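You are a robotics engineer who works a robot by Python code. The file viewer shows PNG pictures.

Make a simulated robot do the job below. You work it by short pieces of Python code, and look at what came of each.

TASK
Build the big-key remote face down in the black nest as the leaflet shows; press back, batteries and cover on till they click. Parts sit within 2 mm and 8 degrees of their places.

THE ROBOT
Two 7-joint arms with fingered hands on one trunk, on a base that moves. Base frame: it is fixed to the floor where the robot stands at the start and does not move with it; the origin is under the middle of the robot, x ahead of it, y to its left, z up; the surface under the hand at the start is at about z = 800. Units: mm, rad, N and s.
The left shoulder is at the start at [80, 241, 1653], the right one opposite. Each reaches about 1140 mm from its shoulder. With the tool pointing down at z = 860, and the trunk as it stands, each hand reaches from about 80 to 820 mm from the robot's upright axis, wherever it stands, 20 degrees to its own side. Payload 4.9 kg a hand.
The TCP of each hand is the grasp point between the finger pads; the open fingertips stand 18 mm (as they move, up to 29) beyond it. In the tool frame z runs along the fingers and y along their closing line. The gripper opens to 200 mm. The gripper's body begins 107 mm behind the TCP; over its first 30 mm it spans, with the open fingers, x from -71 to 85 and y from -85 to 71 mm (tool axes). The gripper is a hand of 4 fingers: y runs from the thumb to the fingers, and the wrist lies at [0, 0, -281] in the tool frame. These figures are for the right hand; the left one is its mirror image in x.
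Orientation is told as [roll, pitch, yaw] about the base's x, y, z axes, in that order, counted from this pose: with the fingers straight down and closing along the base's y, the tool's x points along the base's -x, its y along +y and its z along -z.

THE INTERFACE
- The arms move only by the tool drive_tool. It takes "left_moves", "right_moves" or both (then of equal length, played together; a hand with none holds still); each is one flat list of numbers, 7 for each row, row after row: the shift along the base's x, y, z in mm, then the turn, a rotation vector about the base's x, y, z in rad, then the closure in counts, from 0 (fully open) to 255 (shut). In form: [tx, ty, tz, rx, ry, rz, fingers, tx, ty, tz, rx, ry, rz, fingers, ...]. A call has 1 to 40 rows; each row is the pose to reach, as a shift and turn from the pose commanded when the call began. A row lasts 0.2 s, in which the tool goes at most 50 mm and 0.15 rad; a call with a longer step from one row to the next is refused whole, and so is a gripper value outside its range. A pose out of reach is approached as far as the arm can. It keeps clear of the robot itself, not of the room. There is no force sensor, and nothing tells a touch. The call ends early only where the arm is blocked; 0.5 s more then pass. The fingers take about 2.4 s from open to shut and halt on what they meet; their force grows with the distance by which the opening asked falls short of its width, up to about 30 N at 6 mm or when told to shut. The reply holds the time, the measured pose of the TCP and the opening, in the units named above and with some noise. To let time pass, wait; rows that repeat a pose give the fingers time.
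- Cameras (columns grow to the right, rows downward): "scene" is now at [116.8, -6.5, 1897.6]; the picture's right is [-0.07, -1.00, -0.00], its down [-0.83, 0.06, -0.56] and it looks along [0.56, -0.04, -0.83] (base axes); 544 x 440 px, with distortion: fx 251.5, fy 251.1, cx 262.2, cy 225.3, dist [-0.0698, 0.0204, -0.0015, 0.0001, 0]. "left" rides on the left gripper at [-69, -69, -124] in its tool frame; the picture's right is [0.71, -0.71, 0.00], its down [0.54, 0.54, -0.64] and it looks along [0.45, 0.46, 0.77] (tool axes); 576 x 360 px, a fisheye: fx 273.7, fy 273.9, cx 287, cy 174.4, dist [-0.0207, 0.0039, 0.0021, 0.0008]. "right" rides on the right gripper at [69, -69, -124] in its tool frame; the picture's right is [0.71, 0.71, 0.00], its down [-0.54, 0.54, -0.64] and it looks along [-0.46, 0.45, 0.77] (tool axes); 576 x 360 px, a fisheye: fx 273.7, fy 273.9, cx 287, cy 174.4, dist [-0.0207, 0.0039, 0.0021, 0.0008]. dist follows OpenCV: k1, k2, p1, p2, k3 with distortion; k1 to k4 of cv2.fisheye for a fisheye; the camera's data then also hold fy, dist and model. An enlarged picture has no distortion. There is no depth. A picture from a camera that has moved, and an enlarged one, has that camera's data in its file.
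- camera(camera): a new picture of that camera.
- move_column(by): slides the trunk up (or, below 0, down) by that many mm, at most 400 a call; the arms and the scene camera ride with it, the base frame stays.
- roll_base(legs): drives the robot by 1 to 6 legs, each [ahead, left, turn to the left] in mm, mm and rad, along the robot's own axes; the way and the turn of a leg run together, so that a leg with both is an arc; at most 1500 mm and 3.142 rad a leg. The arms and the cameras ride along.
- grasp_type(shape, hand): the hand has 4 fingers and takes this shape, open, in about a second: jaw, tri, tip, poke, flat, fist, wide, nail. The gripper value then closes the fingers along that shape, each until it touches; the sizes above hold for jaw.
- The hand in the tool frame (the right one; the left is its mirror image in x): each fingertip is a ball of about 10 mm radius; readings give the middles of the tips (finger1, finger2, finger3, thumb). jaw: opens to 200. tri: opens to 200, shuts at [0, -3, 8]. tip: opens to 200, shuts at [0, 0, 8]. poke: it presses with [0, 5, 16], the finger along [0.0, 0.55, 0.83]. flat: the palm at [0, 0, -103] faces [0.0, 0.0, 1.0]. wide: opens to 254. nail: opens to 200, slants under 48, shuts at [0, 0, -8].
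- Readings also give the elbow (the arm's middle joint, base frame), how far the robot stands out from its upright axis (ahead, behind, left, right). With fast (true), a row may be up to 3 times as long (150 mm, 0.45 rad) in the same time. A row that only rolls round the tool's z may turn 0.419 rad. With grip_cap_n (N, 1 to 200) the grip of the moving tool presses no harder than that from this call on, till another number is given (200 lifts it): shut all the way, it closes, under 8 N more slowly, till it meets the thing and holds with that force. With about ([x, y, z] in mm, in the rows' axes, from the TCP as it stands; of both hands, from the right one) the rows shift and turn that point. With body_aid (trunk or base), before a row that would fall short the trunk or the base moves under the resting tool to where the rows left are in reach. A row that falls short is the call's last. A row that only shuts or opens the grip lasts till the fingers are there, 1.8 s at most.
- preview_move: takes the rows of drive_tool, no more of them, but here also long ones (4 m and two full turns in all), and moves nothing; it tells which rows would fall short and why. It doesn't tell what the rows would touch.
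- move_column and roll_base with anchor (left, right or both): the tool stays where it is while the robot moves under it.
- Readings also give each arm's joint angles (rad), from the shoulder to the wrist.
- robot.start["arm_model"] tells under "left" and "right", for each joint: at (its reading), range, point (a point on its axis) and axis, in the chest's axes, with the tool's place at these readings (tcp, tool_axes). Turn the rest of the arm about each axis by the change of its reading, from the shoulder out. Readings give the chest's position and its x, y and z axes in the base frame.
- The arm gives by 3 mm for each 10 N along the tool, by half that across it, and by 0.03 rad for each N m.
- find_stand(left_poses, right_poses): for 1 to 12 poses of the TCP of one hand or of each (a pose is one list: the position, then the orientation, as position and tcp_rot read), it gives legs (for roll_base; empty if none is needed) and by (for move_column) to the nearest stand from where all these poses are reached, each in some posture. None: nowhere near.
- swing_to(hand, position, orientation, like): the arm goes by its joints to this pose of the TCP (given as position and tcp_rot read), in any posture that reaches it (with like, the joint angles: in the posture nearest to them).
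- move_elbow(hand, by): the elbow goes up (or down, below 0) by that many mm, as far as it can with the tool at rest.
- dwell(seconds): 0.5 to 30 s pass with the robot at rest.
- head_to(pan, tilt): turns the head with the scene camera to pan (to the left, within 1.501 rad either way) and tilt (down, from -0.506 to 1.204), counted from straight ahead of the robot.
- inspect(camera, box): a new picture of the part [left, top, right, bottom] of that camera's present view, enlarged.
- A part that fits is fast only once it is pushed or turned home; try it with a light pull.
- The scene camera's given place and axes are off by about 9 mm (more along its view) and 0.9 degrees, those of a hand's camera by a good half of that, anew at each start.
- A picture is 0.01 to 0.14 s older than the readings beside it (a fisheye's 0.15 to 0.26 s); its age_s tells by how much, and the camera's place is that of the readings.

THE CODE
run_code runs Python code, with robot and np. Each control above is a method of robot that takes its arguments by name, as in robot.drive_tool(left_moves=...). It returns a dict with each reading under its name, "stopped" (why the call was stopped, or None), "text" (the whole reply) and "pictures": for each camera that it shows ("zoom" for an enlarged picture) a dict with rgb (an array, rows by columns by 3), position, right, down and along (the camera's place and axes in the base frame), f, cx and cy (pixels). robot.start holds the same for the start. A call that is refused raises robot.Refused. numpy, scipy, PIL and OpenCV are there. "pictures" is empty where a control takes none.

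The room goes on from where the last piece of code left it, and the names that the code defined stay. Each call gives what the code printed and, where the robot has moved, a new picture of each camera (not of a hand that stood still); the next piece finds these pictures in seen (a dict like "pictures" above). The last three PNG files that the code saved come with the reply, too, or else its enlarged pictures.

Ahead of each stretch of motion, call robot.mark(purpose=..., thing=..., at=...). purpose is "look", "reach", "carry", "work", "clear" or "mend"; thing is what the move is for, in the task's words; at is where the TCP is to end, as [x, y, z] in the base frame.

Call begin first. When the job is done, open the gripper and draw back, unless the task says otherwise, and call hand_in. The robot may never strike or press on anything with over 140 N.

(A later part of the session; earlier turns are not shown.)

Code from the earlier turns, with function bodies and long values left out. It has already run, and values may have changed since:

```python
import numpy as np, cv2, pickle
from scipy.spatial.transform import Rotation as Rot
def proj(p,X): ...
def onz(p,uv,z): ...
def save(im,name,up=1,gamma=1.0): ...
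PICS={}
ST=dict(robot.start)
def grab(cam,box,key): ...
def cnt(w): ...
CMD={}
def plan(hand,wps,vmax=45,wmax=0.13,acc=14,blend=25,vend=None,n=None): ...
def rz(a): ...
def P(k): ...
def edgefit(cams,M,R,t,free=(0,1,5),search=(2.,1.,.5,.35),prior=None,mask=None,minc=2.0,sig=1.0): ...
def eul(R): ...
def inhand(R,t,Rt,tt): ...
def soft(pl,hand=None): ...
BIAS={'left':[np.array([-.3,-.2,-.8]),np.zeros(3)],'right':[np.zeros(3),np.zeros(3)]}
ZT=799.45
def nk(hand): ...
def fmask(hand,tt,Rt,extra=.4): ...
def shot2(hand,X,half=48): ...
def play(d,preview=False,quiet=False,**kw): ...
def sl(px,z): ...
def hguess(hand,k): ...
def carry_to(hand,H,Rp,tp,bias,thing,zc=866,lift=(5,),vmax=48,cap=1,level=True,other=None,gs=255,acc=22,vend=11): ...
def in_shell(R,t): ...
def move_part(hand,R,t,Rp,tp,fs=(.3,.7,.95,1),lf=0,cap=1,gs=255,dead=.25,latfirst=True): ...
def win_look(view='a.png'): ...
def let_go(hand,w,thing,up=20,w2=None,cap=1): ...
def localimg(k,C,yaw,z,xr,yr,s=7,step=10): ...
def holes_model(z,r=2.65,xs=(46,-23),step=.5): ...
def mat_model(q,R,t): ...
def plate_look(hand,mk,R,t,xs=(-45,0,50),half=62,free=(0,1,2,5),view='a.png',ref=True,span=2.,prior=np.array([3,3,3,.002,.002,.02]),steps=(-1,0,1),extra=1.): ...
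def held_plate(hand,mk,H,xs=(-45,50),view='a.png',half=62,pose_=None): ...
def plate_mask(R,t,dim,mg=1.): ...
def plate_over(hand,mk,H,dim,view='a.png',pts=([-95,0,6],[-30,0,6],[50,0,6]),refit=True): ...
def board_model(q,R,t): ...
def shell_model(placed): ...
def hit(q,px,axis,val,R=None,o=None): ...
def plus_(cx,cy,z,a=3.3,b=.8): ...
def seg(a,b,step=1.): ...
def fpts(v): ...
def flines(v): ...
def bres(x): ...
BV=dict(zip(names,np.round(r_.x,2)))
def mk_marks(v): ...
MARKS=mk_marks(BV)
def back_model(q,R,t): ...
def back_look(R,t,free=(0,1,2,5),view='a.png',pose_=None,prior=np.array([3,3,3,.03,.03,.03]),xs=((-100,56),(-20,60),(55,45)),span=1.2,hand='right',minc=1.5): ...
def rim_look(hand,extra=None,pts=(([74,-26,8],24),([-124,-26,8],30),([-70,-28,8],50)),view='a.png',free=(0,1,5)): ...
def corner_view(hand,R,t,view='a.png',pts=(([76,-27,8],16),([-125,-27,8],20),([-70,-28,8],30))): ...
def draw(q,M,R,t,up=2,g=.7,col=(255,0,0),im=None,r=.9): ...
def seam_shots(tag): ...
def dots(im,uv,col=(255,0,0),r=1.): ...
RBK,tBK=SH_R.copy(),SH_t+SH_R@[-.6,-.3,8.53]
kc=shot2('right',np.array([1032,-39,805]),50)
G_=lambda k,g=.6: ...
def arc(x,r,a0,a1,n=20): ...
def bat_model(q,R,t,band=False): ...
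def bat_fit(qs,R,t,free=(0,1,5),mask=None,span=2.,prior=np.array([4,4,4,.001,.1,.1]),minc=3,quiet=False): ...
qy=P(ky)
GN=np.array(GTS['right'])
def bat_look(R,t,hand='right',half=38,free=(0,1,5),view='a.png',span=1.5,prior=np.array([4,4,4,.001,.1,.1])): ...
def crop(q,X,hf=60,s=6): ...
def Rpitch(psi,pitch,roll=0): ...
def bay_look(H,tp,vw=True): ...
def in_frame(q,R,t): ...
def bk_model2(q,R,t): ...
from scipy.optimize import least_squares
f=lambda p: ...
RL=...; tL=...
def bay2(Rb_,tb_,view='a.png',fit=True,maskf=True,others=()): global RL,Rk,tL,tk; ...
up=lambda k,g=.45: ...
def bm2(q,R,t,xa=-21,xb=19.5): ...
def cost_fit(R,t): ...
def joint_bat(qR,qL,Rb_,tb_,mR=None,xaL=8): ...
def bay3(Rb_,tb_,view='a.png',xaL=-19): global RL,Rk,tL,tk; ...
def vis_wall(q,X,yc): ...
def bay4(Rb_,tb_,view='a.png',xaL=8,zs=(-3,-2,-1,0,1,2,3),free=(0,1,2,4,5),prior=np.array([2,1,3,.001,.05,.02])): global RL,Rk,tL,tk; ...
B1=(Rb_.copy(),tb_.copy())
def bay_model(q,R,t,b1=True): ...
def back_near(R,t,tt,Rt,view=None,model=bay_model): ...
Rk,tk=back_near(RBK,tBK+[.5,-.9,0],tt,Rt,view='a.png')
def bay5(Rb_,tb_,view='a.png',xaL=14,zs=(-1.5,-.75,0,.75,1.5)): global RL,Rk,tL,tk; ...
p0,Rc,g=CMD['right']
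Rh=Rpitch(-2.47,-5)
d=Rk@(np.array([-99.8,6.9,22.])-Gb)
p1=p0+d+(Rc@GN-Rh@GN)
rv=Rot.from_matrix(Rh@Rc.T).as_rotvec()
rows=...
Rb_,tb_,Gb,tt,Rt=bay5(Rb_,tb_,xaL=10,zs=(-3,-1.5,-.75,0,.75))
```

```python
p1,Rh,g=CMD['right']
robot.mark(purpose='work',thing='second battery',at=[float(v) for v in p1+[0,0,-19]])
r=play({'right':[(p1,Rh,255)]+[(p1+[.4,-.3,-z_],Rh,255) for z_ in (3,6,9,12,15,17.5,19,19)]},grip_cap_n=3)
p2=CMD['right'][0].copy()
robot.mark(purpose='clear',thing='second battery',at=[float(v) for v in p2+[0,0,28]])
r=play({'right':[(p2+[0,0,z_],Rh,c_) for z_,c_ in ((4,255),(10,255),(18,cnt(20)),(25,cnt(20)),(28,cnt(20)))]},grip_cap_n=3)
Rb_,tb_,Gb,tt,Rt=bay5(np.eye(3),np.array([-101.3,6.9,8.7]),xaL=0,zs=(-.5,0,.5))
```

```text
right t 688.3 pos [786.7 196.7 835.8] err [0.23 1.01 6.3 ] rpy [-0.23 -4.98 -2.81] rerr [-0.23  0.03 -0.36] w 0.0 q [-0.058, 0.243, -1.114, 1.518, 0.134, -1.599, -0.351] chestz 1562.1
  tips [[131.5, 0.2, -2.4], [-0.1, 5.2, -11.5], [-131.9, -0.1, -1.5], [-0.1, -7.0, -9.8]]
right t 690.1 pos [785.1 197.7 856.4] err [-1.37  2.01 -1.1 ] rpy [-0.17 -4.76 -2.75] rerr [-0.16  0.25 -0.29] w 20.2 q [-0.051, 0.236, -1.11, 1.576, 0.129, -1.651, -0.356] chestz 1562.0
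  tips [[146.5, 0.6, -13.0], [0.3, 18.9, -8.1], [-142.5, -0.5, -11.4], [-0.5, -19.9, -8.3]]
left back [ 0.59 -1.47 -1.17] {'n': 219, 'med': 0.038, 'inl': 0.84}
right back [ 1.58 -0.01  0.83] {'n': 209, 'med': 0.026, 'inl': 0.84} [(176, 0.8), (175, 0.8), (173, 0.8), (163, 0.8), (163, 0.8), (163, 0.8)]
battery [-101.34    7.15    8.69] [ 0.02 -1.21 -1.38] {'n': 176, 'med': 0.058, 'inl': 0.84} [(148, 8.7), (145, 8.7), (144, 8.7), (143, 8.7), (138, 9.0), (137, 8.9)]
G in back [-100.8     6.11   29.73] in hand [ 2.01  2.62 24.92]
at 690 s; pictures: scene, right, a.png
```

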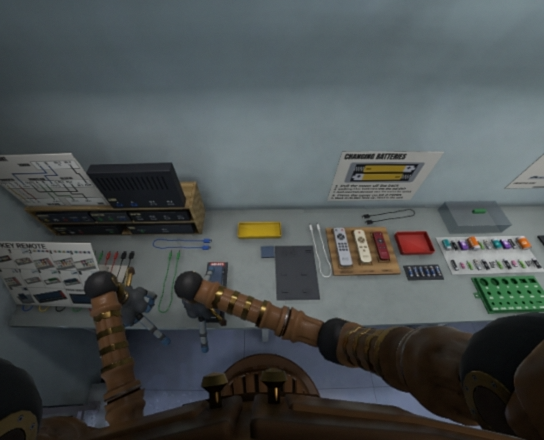

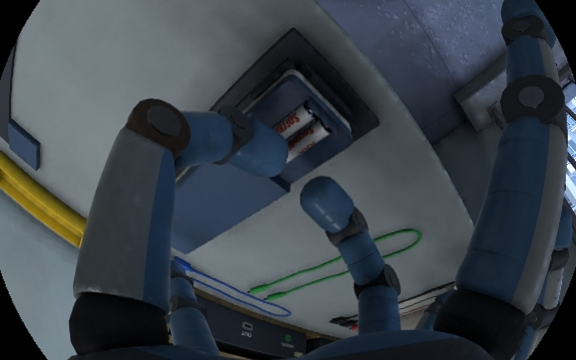

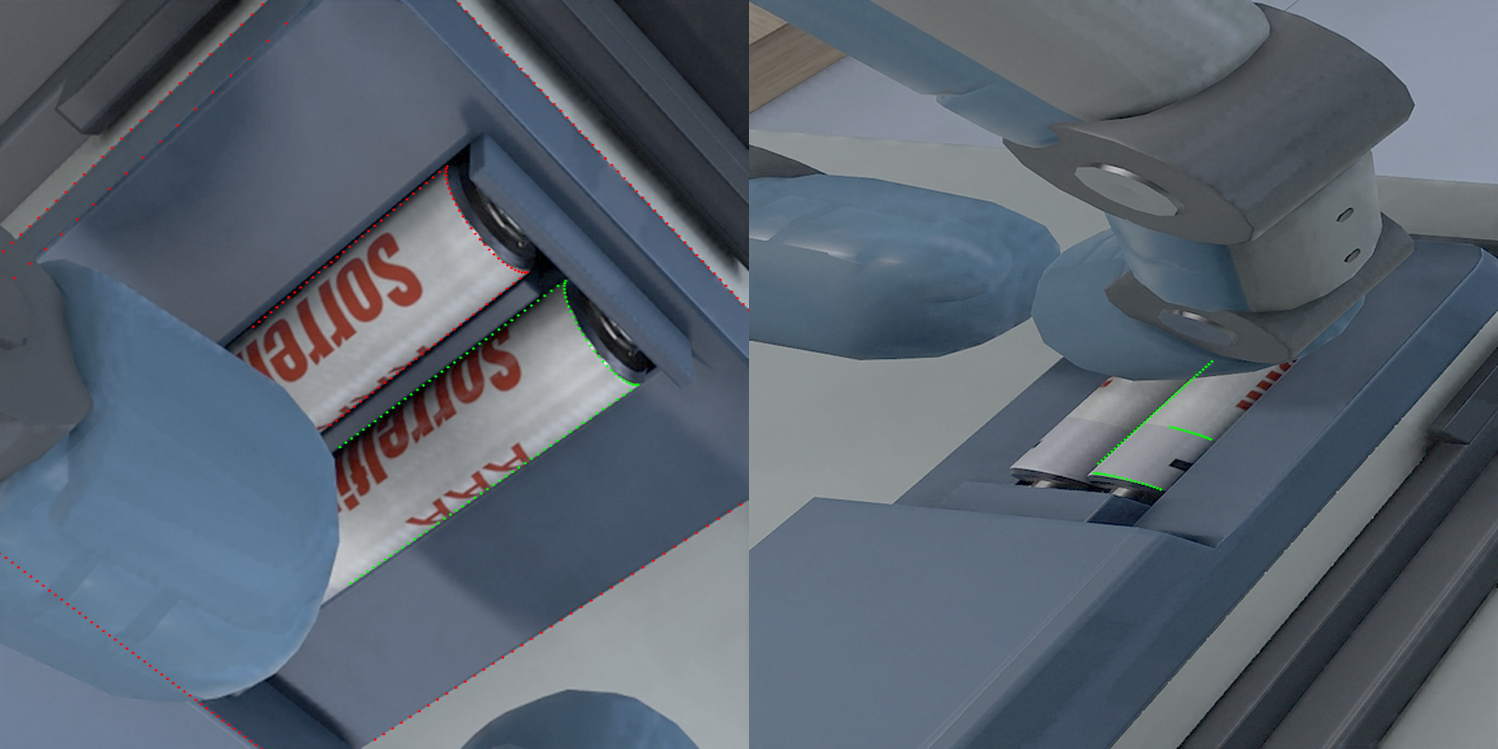

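```python
r=robot.camera(camera='scene')
k=nk('scene'); grab('scene',[0,235,110,325],k); a=cv2.resize(G_(k,.7),None,fx=2.2,fy=2.2,interpolation=cv2.INTER_CUBIC); save(a,'a.png')
ks=[k_ for k_ in PICS if not re.match(r'^[rls]\d+$',str(k_))] if 're' in globals() else None
import re
print([k_ for k_ in PICS if not re.match(r'^[rls]\d+$',str(k_))][:80])
import os; print([f for f in os.listdir('.') if not f[0].isdigit()][:80])
```

```text
['s0a', 's0b', 's0c', 'r0a', 'r0b', 'r0c', 'r0d', 'r0e', 'r0f', 'l0a', 'l0b', 'r0g', 'r0h', 's0d', 's0e', 's0f', 'r0i', 'ljaw0', 'ljaw1', 'ljaw2', 'ljaw3', 'rjaw0', 'rjaw1', 'rjaw2', 'rjaw3', 'l0c', 'l0d', 'r1a', 'r1b', 'r1c', 'r1d', 'l1a', 'l1b', 's1a', 's1b', 's2a', 's2b', 's2c', 's2d', 's2e', 'r2a', 'r2b', 'r2c', 'l3a', 'l3b', 'l3c', 'r3a', 'r3b', 'r3c', 'r3d', 's3a', 's3b', 's3c', 's3d', 'l4a', 'l4b', 'l4c', 'l4d', 'r4a', 'r4b', 'r4c', 'r4d', 's4a', 'l5t', 'l5f', 'l5a', 'l5b', 'l5c', 'l5d', 'r5a', 's5a', 'l6t', 'l6f', 'l6a', 'l6b', 'l7t', 'l7f', 'l7a', 'l7b', 'l8t']
['cem12_bb.pkl', 'ky2.py', 'ks23.py', 'arc1.pkl', 'ks17.py', 'now.json', 'out14.pkl', 'out7.pkl', 'log_one.txt', '.link', 'fit0.pkl', 'out4.pkl', 'ev_b.txt', 'kw4.py', 'ks5.py', 'k3.pkl', 'ks1.py', 'ev_a.txt', 'ks10.py', 'err9.txt', 'lib3.py', 'err7.txt', 'err16.txt', 'err1.txt', 'out16.pkl', 'ks21.py', 'err13.txt', 'kx1.py', 'kw2.py', 'ks6.py', 'ks26.py', '.new', 'log_th.txt', 'ks9.py', 'ks15.py', 'arc0.pkl', 'a.png', 'cem_one.pkl', 'kx3.py', 'out3.pkl', 'lib4.py', 'pin0.pkl', 'ks19.py', 'ks12.py', 'ky.py', 'log1.txt', 'err3.txt', '.mark', 'cem_free.pkl', 'cem10_bb.pkl', 'ks8.py', 'log_fi.txt', 'fit1.pkl', 'ks22.py', 'ev_one.txt', 'log_wide.txt', 'c.png', 'k8.pkl', 'log0.txt', 'kw.py', 'ks2.py', 'cem10_a.pkl', 'k6.pkl', 'log_free.txt', 'k9.pkl', 'err8.txt', 'err2.txt', 'cem8_bb.pkl',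 'cem5_a.pkl', 'cem_two.pkl', 'pin1.pkl', '.shown', 'pin3.pkl', 'out13.pkl', 'k7.pkl', 'out10.pkl', 'ks24.py', 'err12.txt', 'lib6.py', 'ks13.py']
at 690 s; pictures: a.png
```

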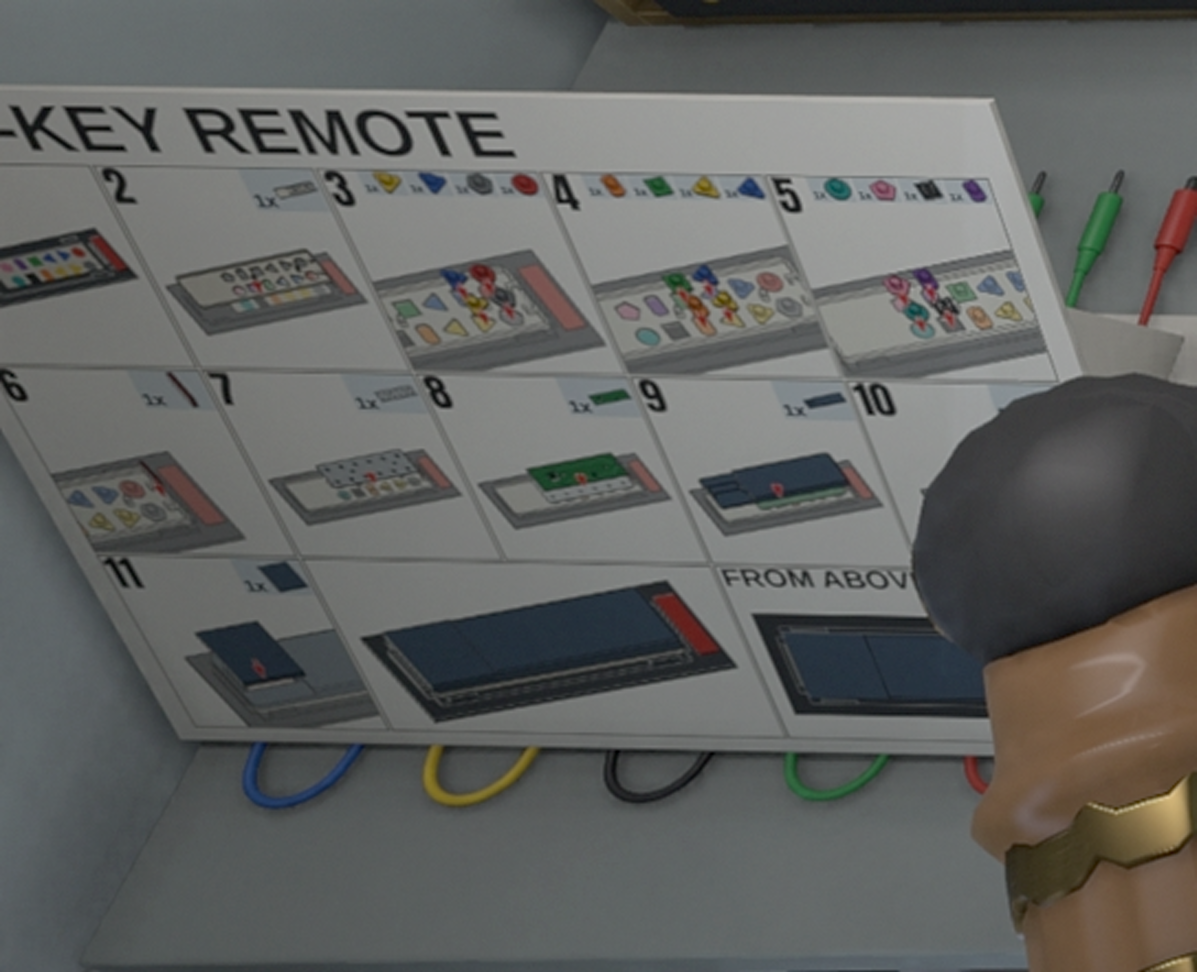

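```python
k1=nk('scene'); grab('scene',[4,280,44,310],k1); k2=nk('scene'); grab('scene',[30,280,100,312],k2)
f_=lambda k:cv2.resize(G_(k,.45),None,fx=1.6,fy=1.6,interpolation=cv2.INTER_CUBIC)
save(np.hstack([f_(k1),f_(k2)]),'a.png')
ths=[]
for k_ in ['s0a','s0b','s0c','l0a','l0b','s0d','s0e','s0f','l0c','l0d','l1a','l1b']:
    im=cv2.resize(G_(k_,.7),(300,260)); cv2.putText(im,k_,(5,20),0,.7,(255,0,0),2); ths.append(im)
save(np.vstack([np.hstack(ths[:6]),np.hstack(ths[6:])]),'b.png')
r=robot.camera(camera='left'); save(cv2.resize(r['pictures']['left']['rgb'],None,fx=2,fy=2),'c.png')
```

```text
at 690 s; pictures: a.png, b.png, c.png
```

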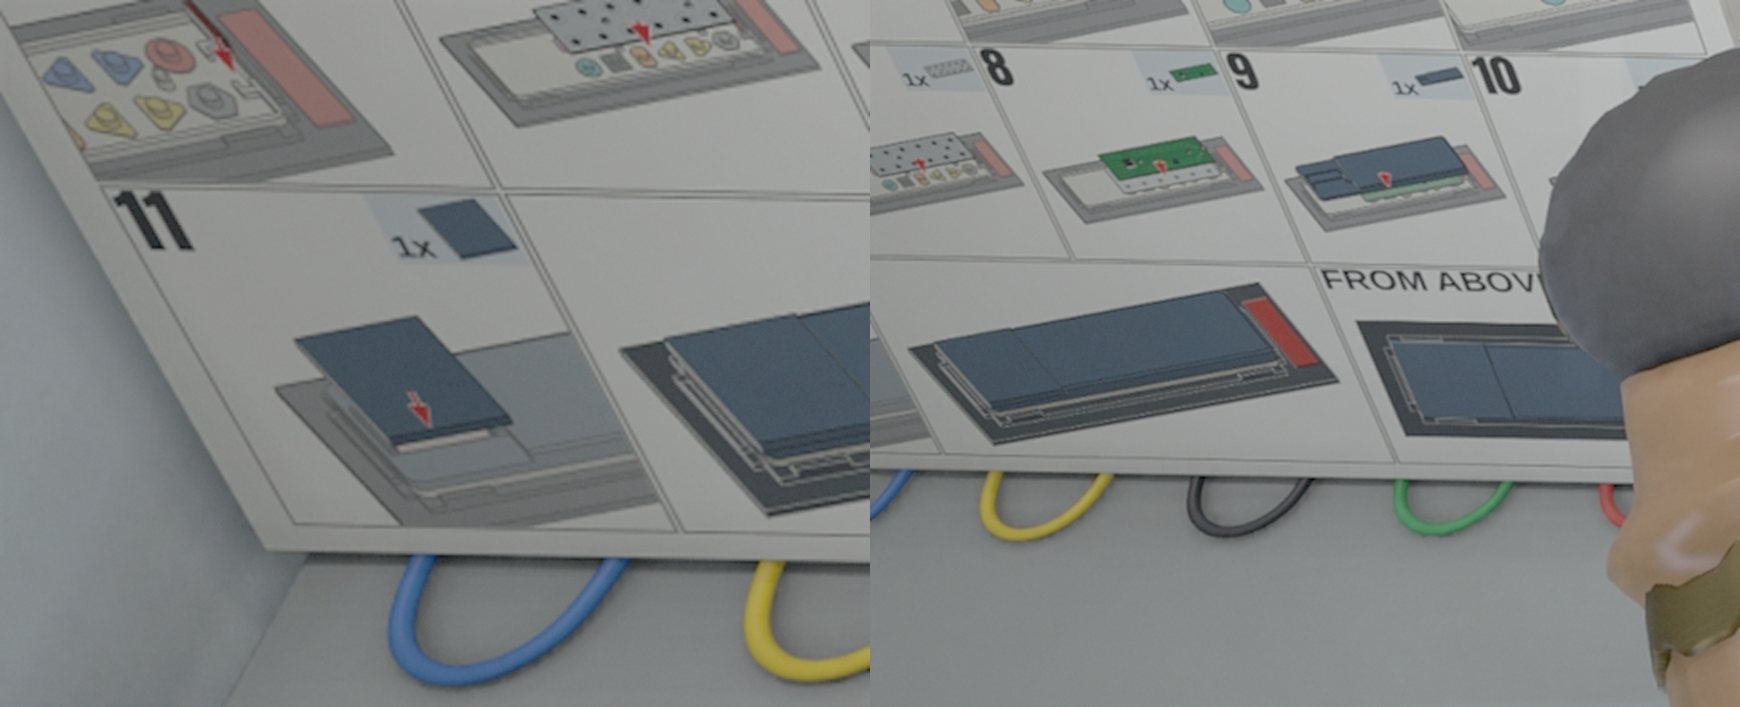

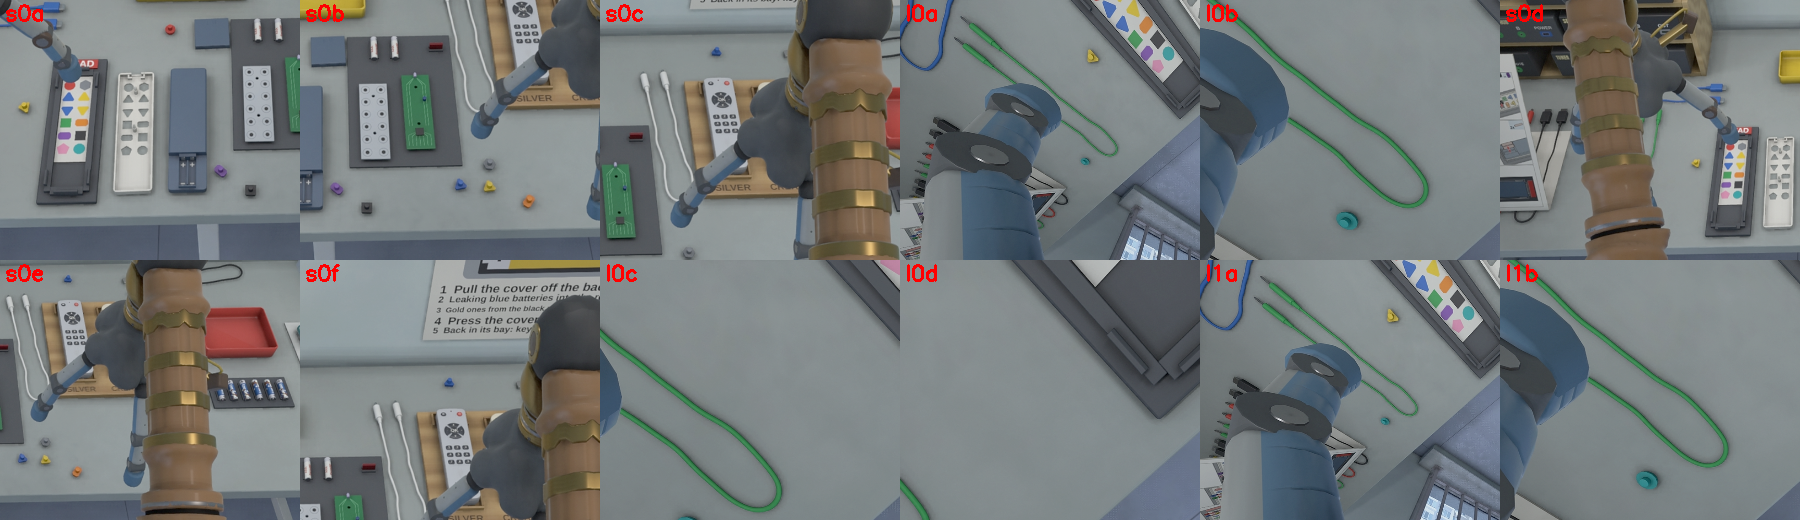

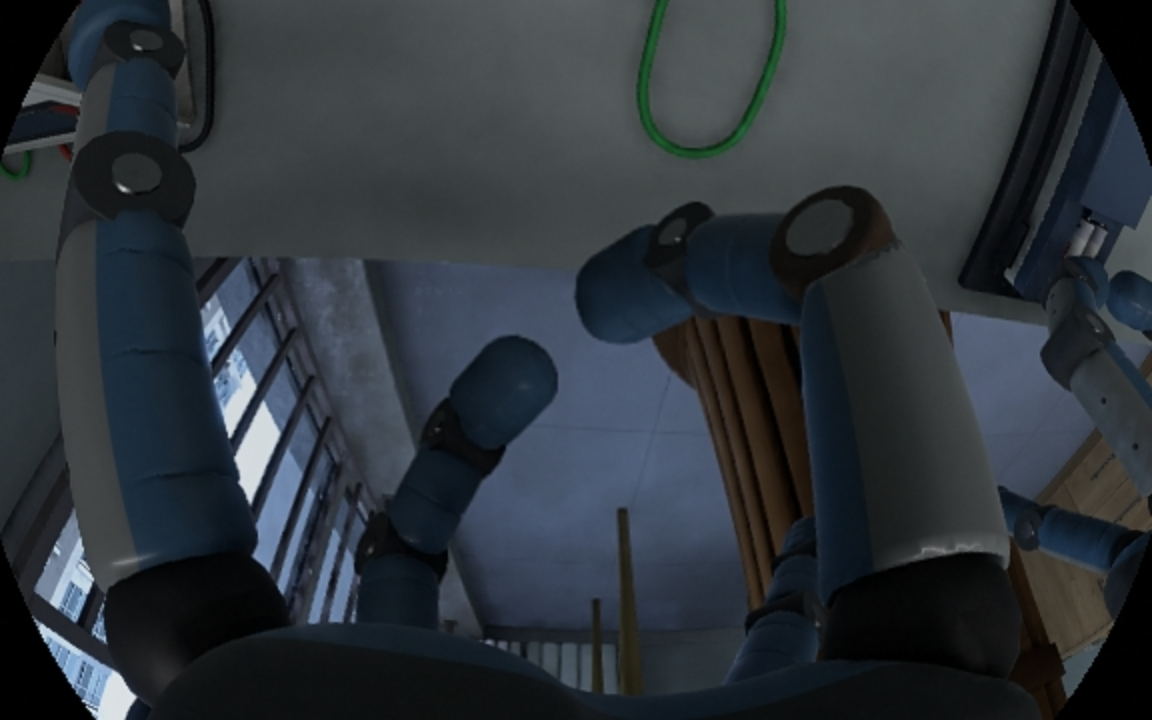

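```python
print(PICS[kc].keys())
out=[]
for k_,v in PICS.items():
    st=v.get('st') or v.get('ST') or {}
    for h in ('left','right'):
        if st.get(h+'_shape')=='nail' and st.get(h+'_gripper_width',0)>38: out.append((st[h+'_gripper_width'],h,tuple(st[h+'_fingertips'][1]),tuple(st[h+'_fingertips'][3])))
for o in sorted(set(out)): print(o)
qc=P(kc); im=cv2.resize(G_(kc,.45),None,fx=1.5,fy=1.5,interpolation=cv2.INTER_CUBIC)
def cr(u,v,h=45,s=5): return cv2.resize(G_(kc,.45)[int(v/1.5)-h:int(v/1.5)+h,int(u/1.5)-h:int(u/1.5)+h],None,fx=s,fy=s,interpolation=cv2.INTER_CUBIC)
save(np.hstack([cr(482,140),cr(790,440),cr(92,470)]),'a.png'); print([(int(u/1.5)-45,int(v/1.5)-45) for u,v in ((482,140),(790,440),(92,470))])
```

```text
dict_keys(['position', 'right', 'down', 'along', 'f', 'cx', 'cy', 'age_s', 'rgb', 'cam', 'tcp', 'rot', 'tips', 'shape'])
[(276, 48), (481, 248), (16, 268)]
at 690 s; pictures: a.png
```

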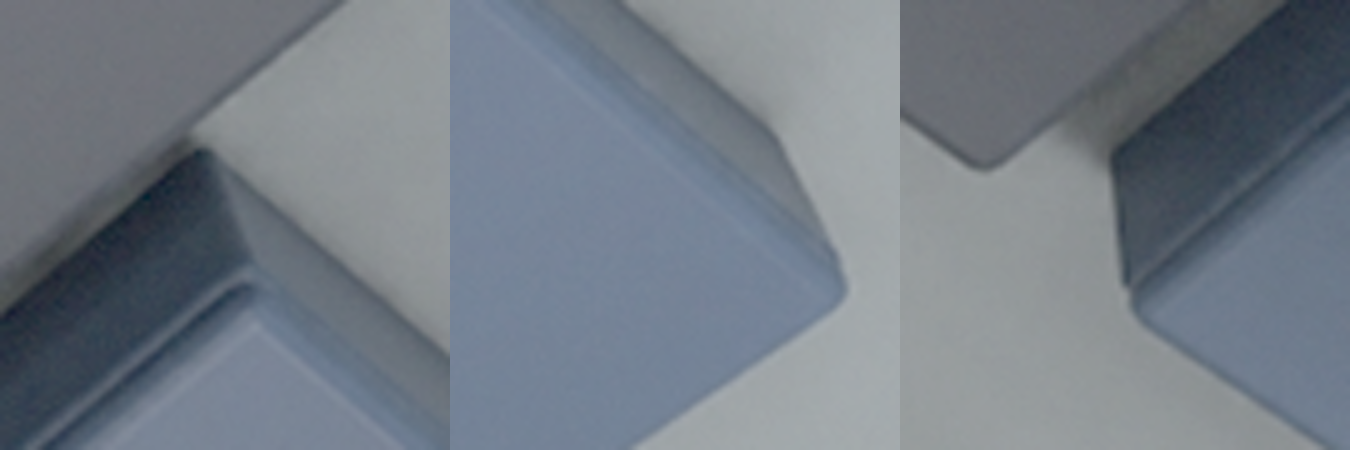

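```python
out=set()
for k_,v in PICS.items():
    if v.get('shape')=='nail' and v.get('tips') is not None:
        tp_=np.array(v['tips']); w=tp_[1,1]-tp_[3,1]-20
        if w>36: out.add((round(w,1),v['cam'],tuple(tp_[1].tolist()),tuple(tp_[3].tolist())))
for o in sorted(out): print(o)
px=lambda o,u,v:np.array([o[0]+(u+.5)/5-.5,o[1]+(v+.5)/5-.5])
O=[(276,48),(481,248),(16,268)]
obs=np.array([px(O[0],203,147),px(O[1],775-450,132),px(O[2],1111-900,157),px(O[0],250,262),px(O[1],836-450,252),px(O[2],1126-900,288),px(O[0],254,320),px(O[1],828-450,297)])
def cpts(p):
    x,y,ya,L,W,h1,h2,ins=p; Xl=np.array([[-L/2,-W/2,0],[-L/2,W/2,0],[L/2,-W/2,0],[-L/2,-W/2,h1],[-L/2,W/2,h1],[L/2,-W/2,h1],[-L/2+ins,-W/2+ins,h2],[-L/2+ins,W/2-ins,h2]])
    return Xl@rz(ya).T+[x,y,ZT]
s=least_squares(lambda p:(proj(qc,cpts(p))-obs).ravel(),[1032,-39,-.02,56,58,7,9,.5]); print(s.x,np.round(s.fun,1))
print(onz(qc,px(O[2],985-900,171),804),onz(qc,px(O[0],345,0),804))
```

```text
(np.float64(38.0), 'right', (0.1, 29.2, -7.7), (-0.8, -28.8, -6.4))
(np.float64(38.2), 'right', (-0.3, 29.1, -5.8), (-0.7, -29.1, -7.3))
(np.float64(45.1), 'right', (0.4, 32.2, -8.5), (0.2, -32.9, -7.9))
(np.float64(45.6), 'right', (0.2, 32.8, -7.6), (0.5, -32.8, -8.0))
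(np.float64(46.3), 'right', (-0.4, 33.4, -8.6), (-0.5, -32.9, -6.9))
(np.float64(46.8), 'right', (0.0, 33.1, -8.4), (0.7, -33.7, -7.0))
(np.float64(61.7), 'left', (-0.2, 40.0, 0.8), (0.1, -41.7, 0.7))
(np.float64(195.3), 'left', (0.0, 106.4, 8.5), (-0.3, -108.9, 9.3))
[1032.08  -37.57   -0.02   55.45   57.02    6.47    8.31    0.61] [-0.1 -0.  -0.4 -0.2  0.2  0.5 -0.6  0.   0.3  0.7 -0.4 -0.7  0.7  0.3  0.2 -0.6]
[[1059.52  -72.28  804.  ]] [[996.75 -68.63 804.  ]]
at 690 s; pictures: none, as the robot has not moved
```

```python
CV=dict(L=55.6,W=57.1,h1=6.5,h2=8.4); Rcv,tcv=rz(s.x[2]),np.array([s.x[0],s.x[1],ZT])
BIAS['right']=[np.array([-1.,1.8,-.3]),np.zeros(3)]
Rh=Rpitch(-1.0,-2); tg=np.array([1017,-37.3,828])-Rh@GN-BIAS['right'][0]; p0,Rc,g=CMD['right']; u=(tg-p0)/np.linalg.norm(tg-p0)
pl=soft(plan('right',[(np.r_[p0[:2],872]+u*15,None,cnt(30)),(np.r_[tg[:2],862],Rh,cnt(51)),(tg,None,cnt(51))],vmax=48,acc=18,vend=10,blend=20),'right')
print([np.round(r_[0]).tolist() for r_ in pl])
robot.mark(purpose='reach',thing='cover',at=[float(v) for v in tg])
r=play({'right':pl},grip_cap_n=200)
k1=shot2('right',tcv+[0,0,5],62); k2=shot2('right',np.array([1165,-40,820]),45); tt,Rt=hguess('right',k1)
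save(np.hstack([cv2.resize(G_(k_,.55),None,fx=1.5,fy=1.5) for k_ in (k1,k2)]),'a.png')
```

```text
[[795.0, 187.0, 868.0], [817.0, 164.0, 870.0], [849.0, 132.0, 869.0], [880.0, 100.0, 868.0], [912.0, 67.0, 866.0], [944.0, 35.0, 865.0], [975.0, 3.0, 864.0], [1000.0, -23.0, 863.0], [1016.0, -39.0, 857.0], [1018.0, -41.0, 841.0], [1018.0, -41.0, 834.0], [1018.0, -41.0, 833.0], [1018.0, -41.0, 832.0]]
right t 692.9 pos [1017.3  -40.2  830.5] err [-0.23  0.39 -1.79] rpy [-0.17 -2.06 -1.26] rerr [-0.17 -0.06 -0.27] w 50.5 q [0.344, 0.361, -0.948, 1.354, 0.267, -1.539, -0.974] chestz 1562.6
  tips [[146.5, 0.6, -13.0], [0.4, 34.6, -6.1], [-143.9, -0.1, -11.1], [-0.1, -35.3, -6.0]]
at 693 s; pictures: scene, right, a.png
```

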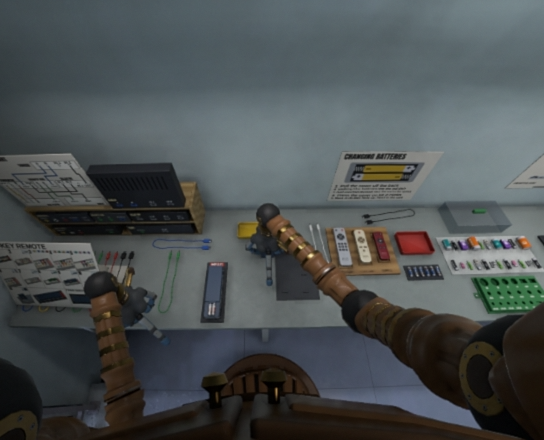

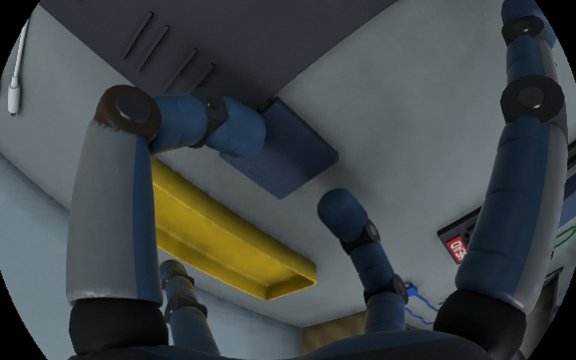

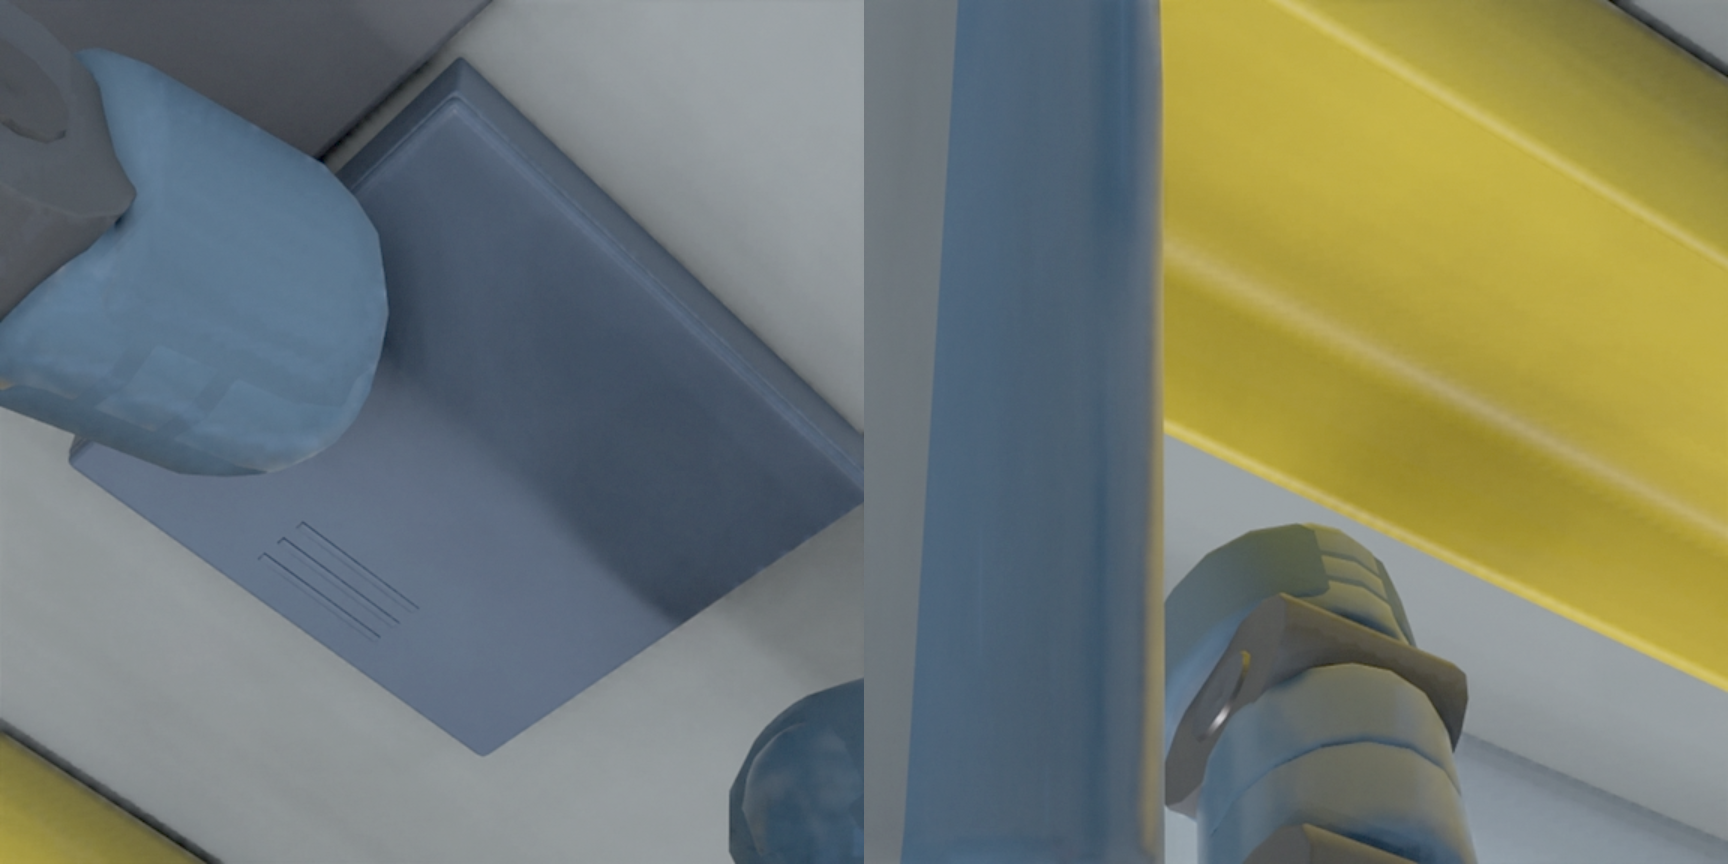

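```python
q1c,q2c=P(k1),P(k2)
ks=nk('scene'); r=robot.camera(camera='scene')
def xat(q,pts,z,y=-40):
    X=np.array([np.ravel(onz(q,np.array(p_),z)) for p_ in pts]); return X[0,0]+(X[1,0]-X[0,0])*(y-X[0,1])/(X[1,1]-X[0,1])
for z_ in (818,820,822,824,826):
    print(z_,'now',round(xat(q2c,[((1166-864)/1.5,433/1.5),((1727-864)/1.5,691/1.5)],z_),1),'before',round(xat(qy,[((1225-864)/1.5,735/1.5),((1490-864)/1.5,863/1.5)],z_),1),'scene',round(508+(1198-508)*(1897-z_)/1097,1))
def cover_model(q,R,t):
    o=R.T@(q['position']-t); L,W,h1,h2=CV['L']/2,CV['W']/2,CV['h1'],CV['h2']; ht=h2-.25; E=[]
    for s_ in (1,-1):
        E.append(seg([-L+2,s_*W,0],[L-2,s_*W,0],.8) if s_*o[1]>W else seg([-L+2,s_*(W-.25),ht],[L-2,s_*(W-.25),ht],.8))
        E.append(seg([s_*L,-W+2,0],[s_*L,W-2,0],.8) if s_*o[0]>L else seg([s_*(L-.25),-W+2,ht],[s_*(L-.25),W-2,ht],.8))
    return np.vstack(E)
def cover_look(R,t,free=(0,1,5),view='a.png',span=1.2,prior=np.array([3,3,3,.03,.03,.03]),extra=None,k=None):
    k=k or shot2('right',t+R@[0,0,5],68); tt,Rt=hguess('right',k); q=P(k); fm_=fmask('right',tt,Rt,1.5); M=cover_model(q,R,t); res=[]
    if extra is not None: M=np.vstack([M,extra])
    for dd in ([0,0,0],[span,0,0],[-span,0,0],[0,span,0],[0,-span,0],[span,span,0],[-span,-span,0]):
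        try:
            Ra,ta,i=edgefit([q],M,R,t+dd,free=free,search=(1.2,.7,.35),mask=fm_,minc=1.5,prior=prior)
            if np.isfinite(i['inl']): res.append((i['n']*i['inl'],Ra,ta,i))
        except Exception: pass
    res.sort(key=lambda x:-x[0]); _,Ra,ta,i=res[0]; print('cover',ta,eul(Ra),i,[round(r_[0]) for r_ in res],'G in cover',Ra.T@(tt+Rt@GN-ta))
    if view: save(draw(q,M,Ra,ta,up=1.6,r=.9,g=.55),view)
    return Ra,ta,tt,Rt,q
Ra,ta,tt,Rt,q=cover_look(Rcv,tcv,free=(0,1,2,5)); Ra,ta,tt,Rt,q=cover_look(Rcv,tcv)
print('spare tip',tt+Rt@ST['right_fingertips'][2])
```

```text
818 now 1191.3 before 1190.0 scene 1186.7
820 now 1187.5 before 1187.3 scene 1185.4
822 now 1183.8 before 1184.6 scene 1184.2
824 now 1180.1 before 1181.9 scene 1182.9
826 now 1176.4 before 1179.2 scene 1181.6
cover [1031.79  -38.46  799.87] [ 0.   0.  -1.4] {'n': 200, 'med': 0.017, 'inl': 0.93} [186, 186, 186, 186, 186, 141, 140] G in cover [-14.68   0.92  27.66]
cover [1032.02  -38.16  799.45] [ 0.    0.   -1.38] {'n': 186, 'med': 0.04, 'inl': 1.0} [186, 186, 186, 186, 186, 140, 140] G in cover [-14.91   0.62  28.08]
spare tip [1159.98  -41.95  848.09]
at 693 s; pictures: a.png
```

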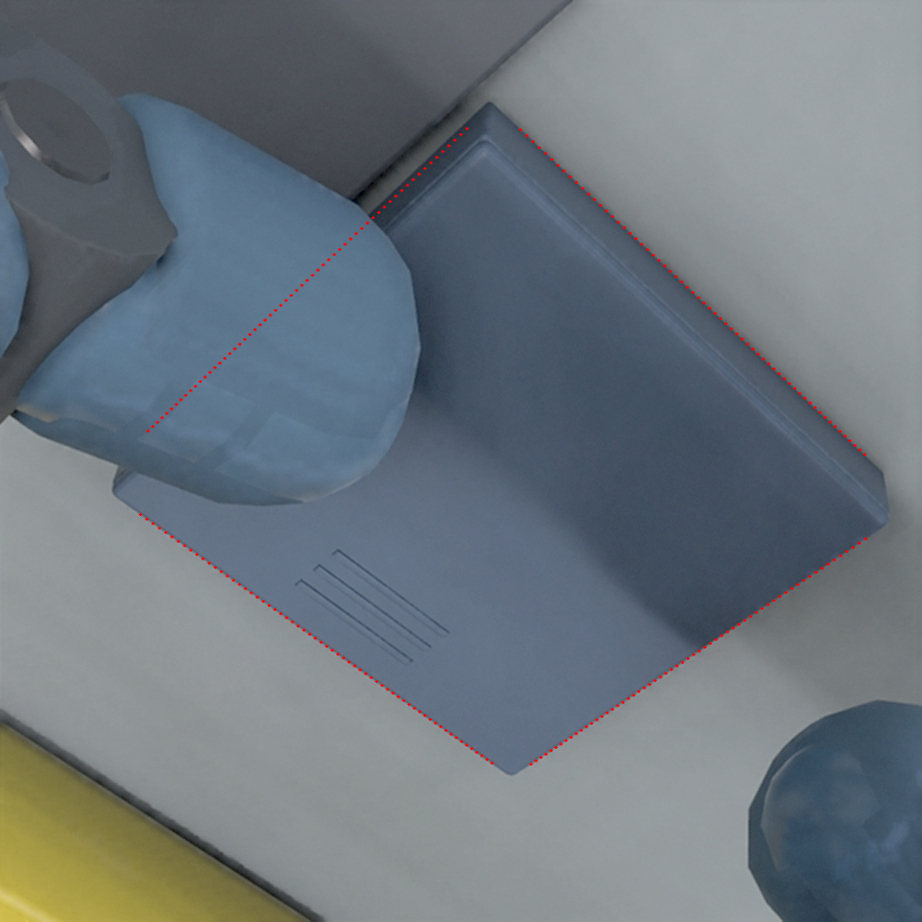

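```python
qn=q
f16=lambda u,v:np.array([(u+.5)/1.6-.5,(v+.5)/1.6-.5])
im=cv2.resize(G_(list(PICS)[-1],.45),None,fx=1.6,fy=1.6,interpolation=cv2.INTER_CUBIC)
def crq(q,X,h=22,s_=9):
    u,v=proj(q,X)[0]; u0,v0=int(u)-h,int(v)-h; im=cv2.copyMakeBorder((255*(q['rgb']/255.)**.45).astype(np.uint8),60,60,60,60,cv2.BORDER_CONSTANT)[v0+60:v0+60+2*h,u0+60:u0+60+2*h]
    return cv2.resize(im,None,fx=s_,fy=s_,interpolation=cv2.INTER_CUBIC),(u0,v0)
cs=[crq(qn,ta+Ra@[sx*27.8,sy*28.5,5]) for sx,sy in ((-1,-1),(-1,1),(1,-1),(1,1))]; OO=[c[1] for c in cs]
save(np.hstack([c[0] for c in cs]),'a.png')
```

```text
at 693 s; pictures: a.png
```

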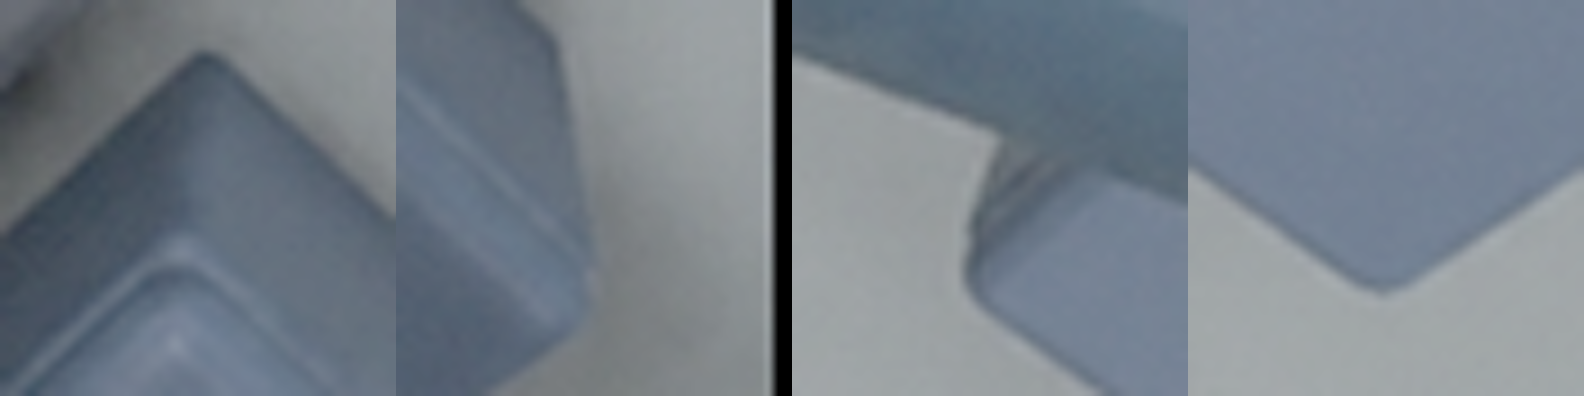

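```python
CV.update(W=57.55)
Ra,ta,tt,Rt,q=cover_look(Ra,ta,view=None); Gb=Ra.T@(tt+Rt@GN-ta)
d=Ra@(np.array([-8.5,0,5.6])-Gb); p0,Rc,g=CMD['right']; g=cnt(52.5); print(d)
robot.mark(purpose='reach',thing='cover',at=[float(v) for v in p0+d])
r=play({'right':[(p0+d*np.array([fl,fl,fz]),Rc,g) for fl,fz in ((.4,.08),(.8,.22),(1,.4),(1,.6),(1,.8),(1,.95),(1,1))]},grip_cap_n=200)
Ra,ta,tt,Rt,q=cover_look(Ra,ta,free=(0,1,2,5),prior=np.array([3,3,1.5,.03,.03,.03])); print('spare',tt+Rt@ST['right_fingertips'][2],tt+Rt@ST['right_fingertips'][0])
```

```text
cover [1032.02  -38.39  799.45] [ 0.    0.   -1.36] {'n': 202, 'med': 0.038, 'inl': 1.0} [202, 202, 202, 202, 202, 202, 202] G in cover [-14.91   0.85  28.08]
[  6.39  -1.01 -22.48]
right t 694.5 pos [1024.9  -40.4  810.3] err [0.98 1.2  0.49] rpy [ 0.11 -2.29 -1.32] rerr [ 0.11 -0.29 -0.31] w 51.2 q [0.318, 0.379, -0.939, 1.278, 0.281, -1.477, -0.977] chestz 1562.6
  tips [[146.5, 0.6, -13.0], [-0.3, 35.8, -4.7], [-143.9, -0.1, -11.1], [-1.4, -36.5, -4.7]]
cover [1031.94  -38.59  799.14] [ 0.    0.   -1.47] {'n': 183, 'med': 0.016, 'inl': 1.0} [183, 183, 183, 182, 182, 144, 120] G in cover [-8.31  0.54  6.58]
spare [1166.47  -42.57  826.44] [876.3  -35.57 816.96]
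at 695 s; pictures: scene, right, a.png
```

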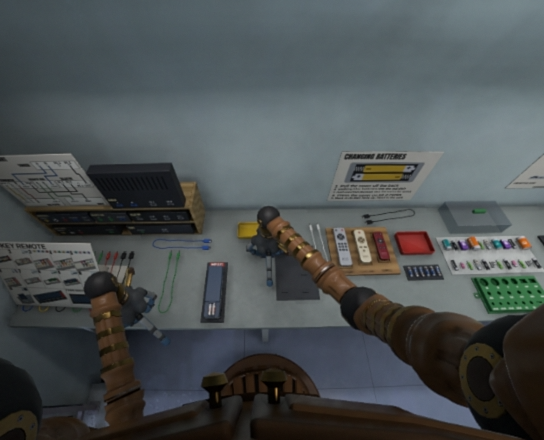

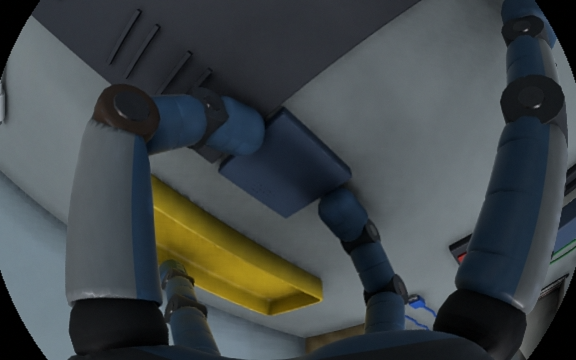

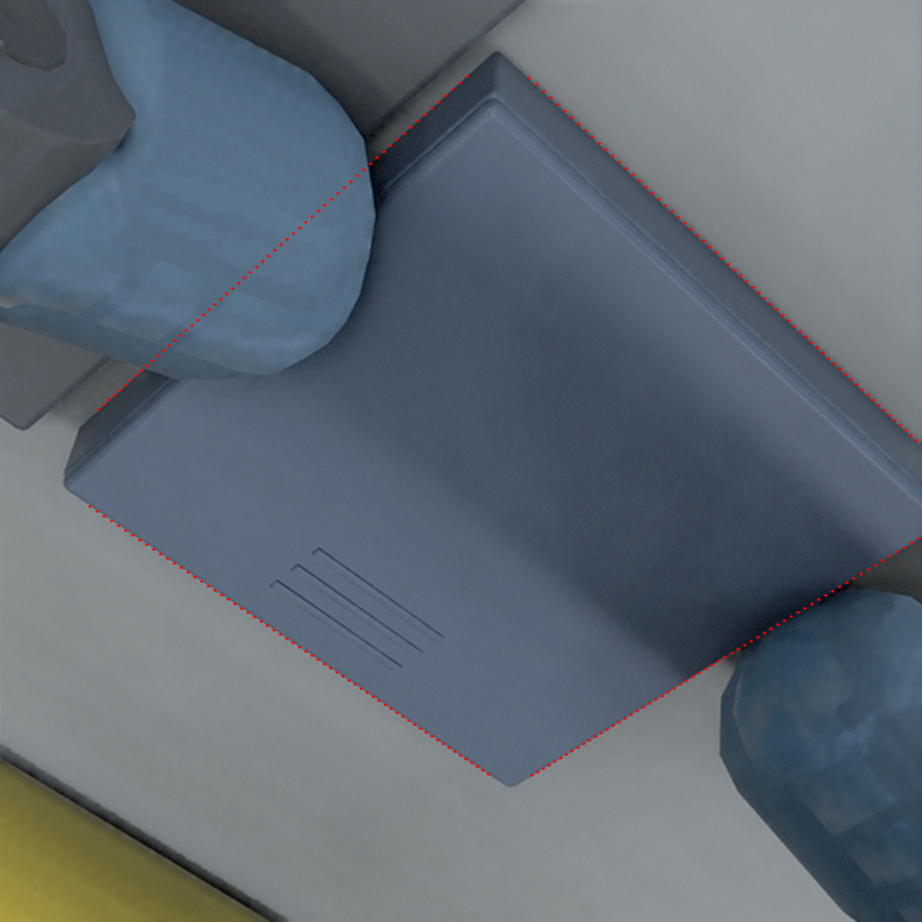

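```python
p0,Rc,g=CMD['right']; tg=p0+[0,-.3,-1.5]
r=play({'right':[(p0+(tg-p0)*.6,Rc,g),(tg,Rc,255),(tg,Rc,255)]},grip_cap_n=1.5)
Ra,ta,tt,Rt,q=cover_look(Ra,ta,free=(0,1,2,5),prior=np.array([3,3,1.5,.03,.03,.03]),view=None); H0=inhand(Ra,ta,Rt,tt)
if 46<ST['right_gripper_width']<52:
    robot.mark(purpose='carry',thing='cover',at=[float(v) for v in tg+[0,0,9]])
    r=play({'right':[(tg+[0,0,z_],Rc,255) for z_ in (.4,.9,1.5,2.2,3.2,4.6,6.5,9)]},grip_cap_n=1.5)
    k=shot2('right',ta+[0,0,12],68); tt,Rt=hguess('right',k)
    Ra,ta,tt,Rt,q=cover_look(Rt@H0[0],tt+Rt@H0[1],free=range(6),prior=np.array([3,3,2,.05,.05,.05]),k=k); H=inhand(Ra,ta,Rt,tt); print(H[1],H0[1])
```

```text
right t 695.6 pos [1022.9  -39.   808.7] err [-1.02  2.9   0.39] rpy [ 0.   -2.29 -1.32] rerr [-0.01 -0.29 -0.32] w 50.7 q [0.319, 0.375, -0.941, 1.278, 0.278, -1.475, -0.977] chestz 1562.6
  tips [[139.6, 0.1, -8.9], [0.3, 35.7, -5.6], [-140.0, -0.1, -8.3], [-0.3, -34.1, -7.0]]
cover [1031.84  -38.84  799.65] [ 0.    0.   -1.29] {'n': 183, 'med': 0.008, 'inl': 1.0} [183, 183, 183, 183, 183, 183, 183] G in cover [-9.    0.7   4.96]
right t 697.5 pos [1023.7  -39.9  816.6] err [-0.22  2.   -0.71] rpy [ 0.11 -2.29 -1.32] rerr [ 0.11 -0.29 -0.31] w 50.1 q [0.325, 0.374, -0.939, 1.3, 0.278, -1.496, -0.977] chestz 1562.6
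  tips [[138.0, 0.1, -8.1], [0.6, 35.5, -6.9], [-139.2, 0.0, -7.1], [0.4, -35.0, -5.3]]
cover [1031.56  -39.15  806.94] [ 1.42  0.07 -0.88] {'n': 182, 'med': 0.008, 'inl': 0.99} [180, 180, 180, 180, 141, 116, 81] G in cover [-8.55  1.18  5.88]
[-8.6   0.52 10.26] [-9.09  0.81  9.32]
at 698 s; pictures: scene, right, a.png
```

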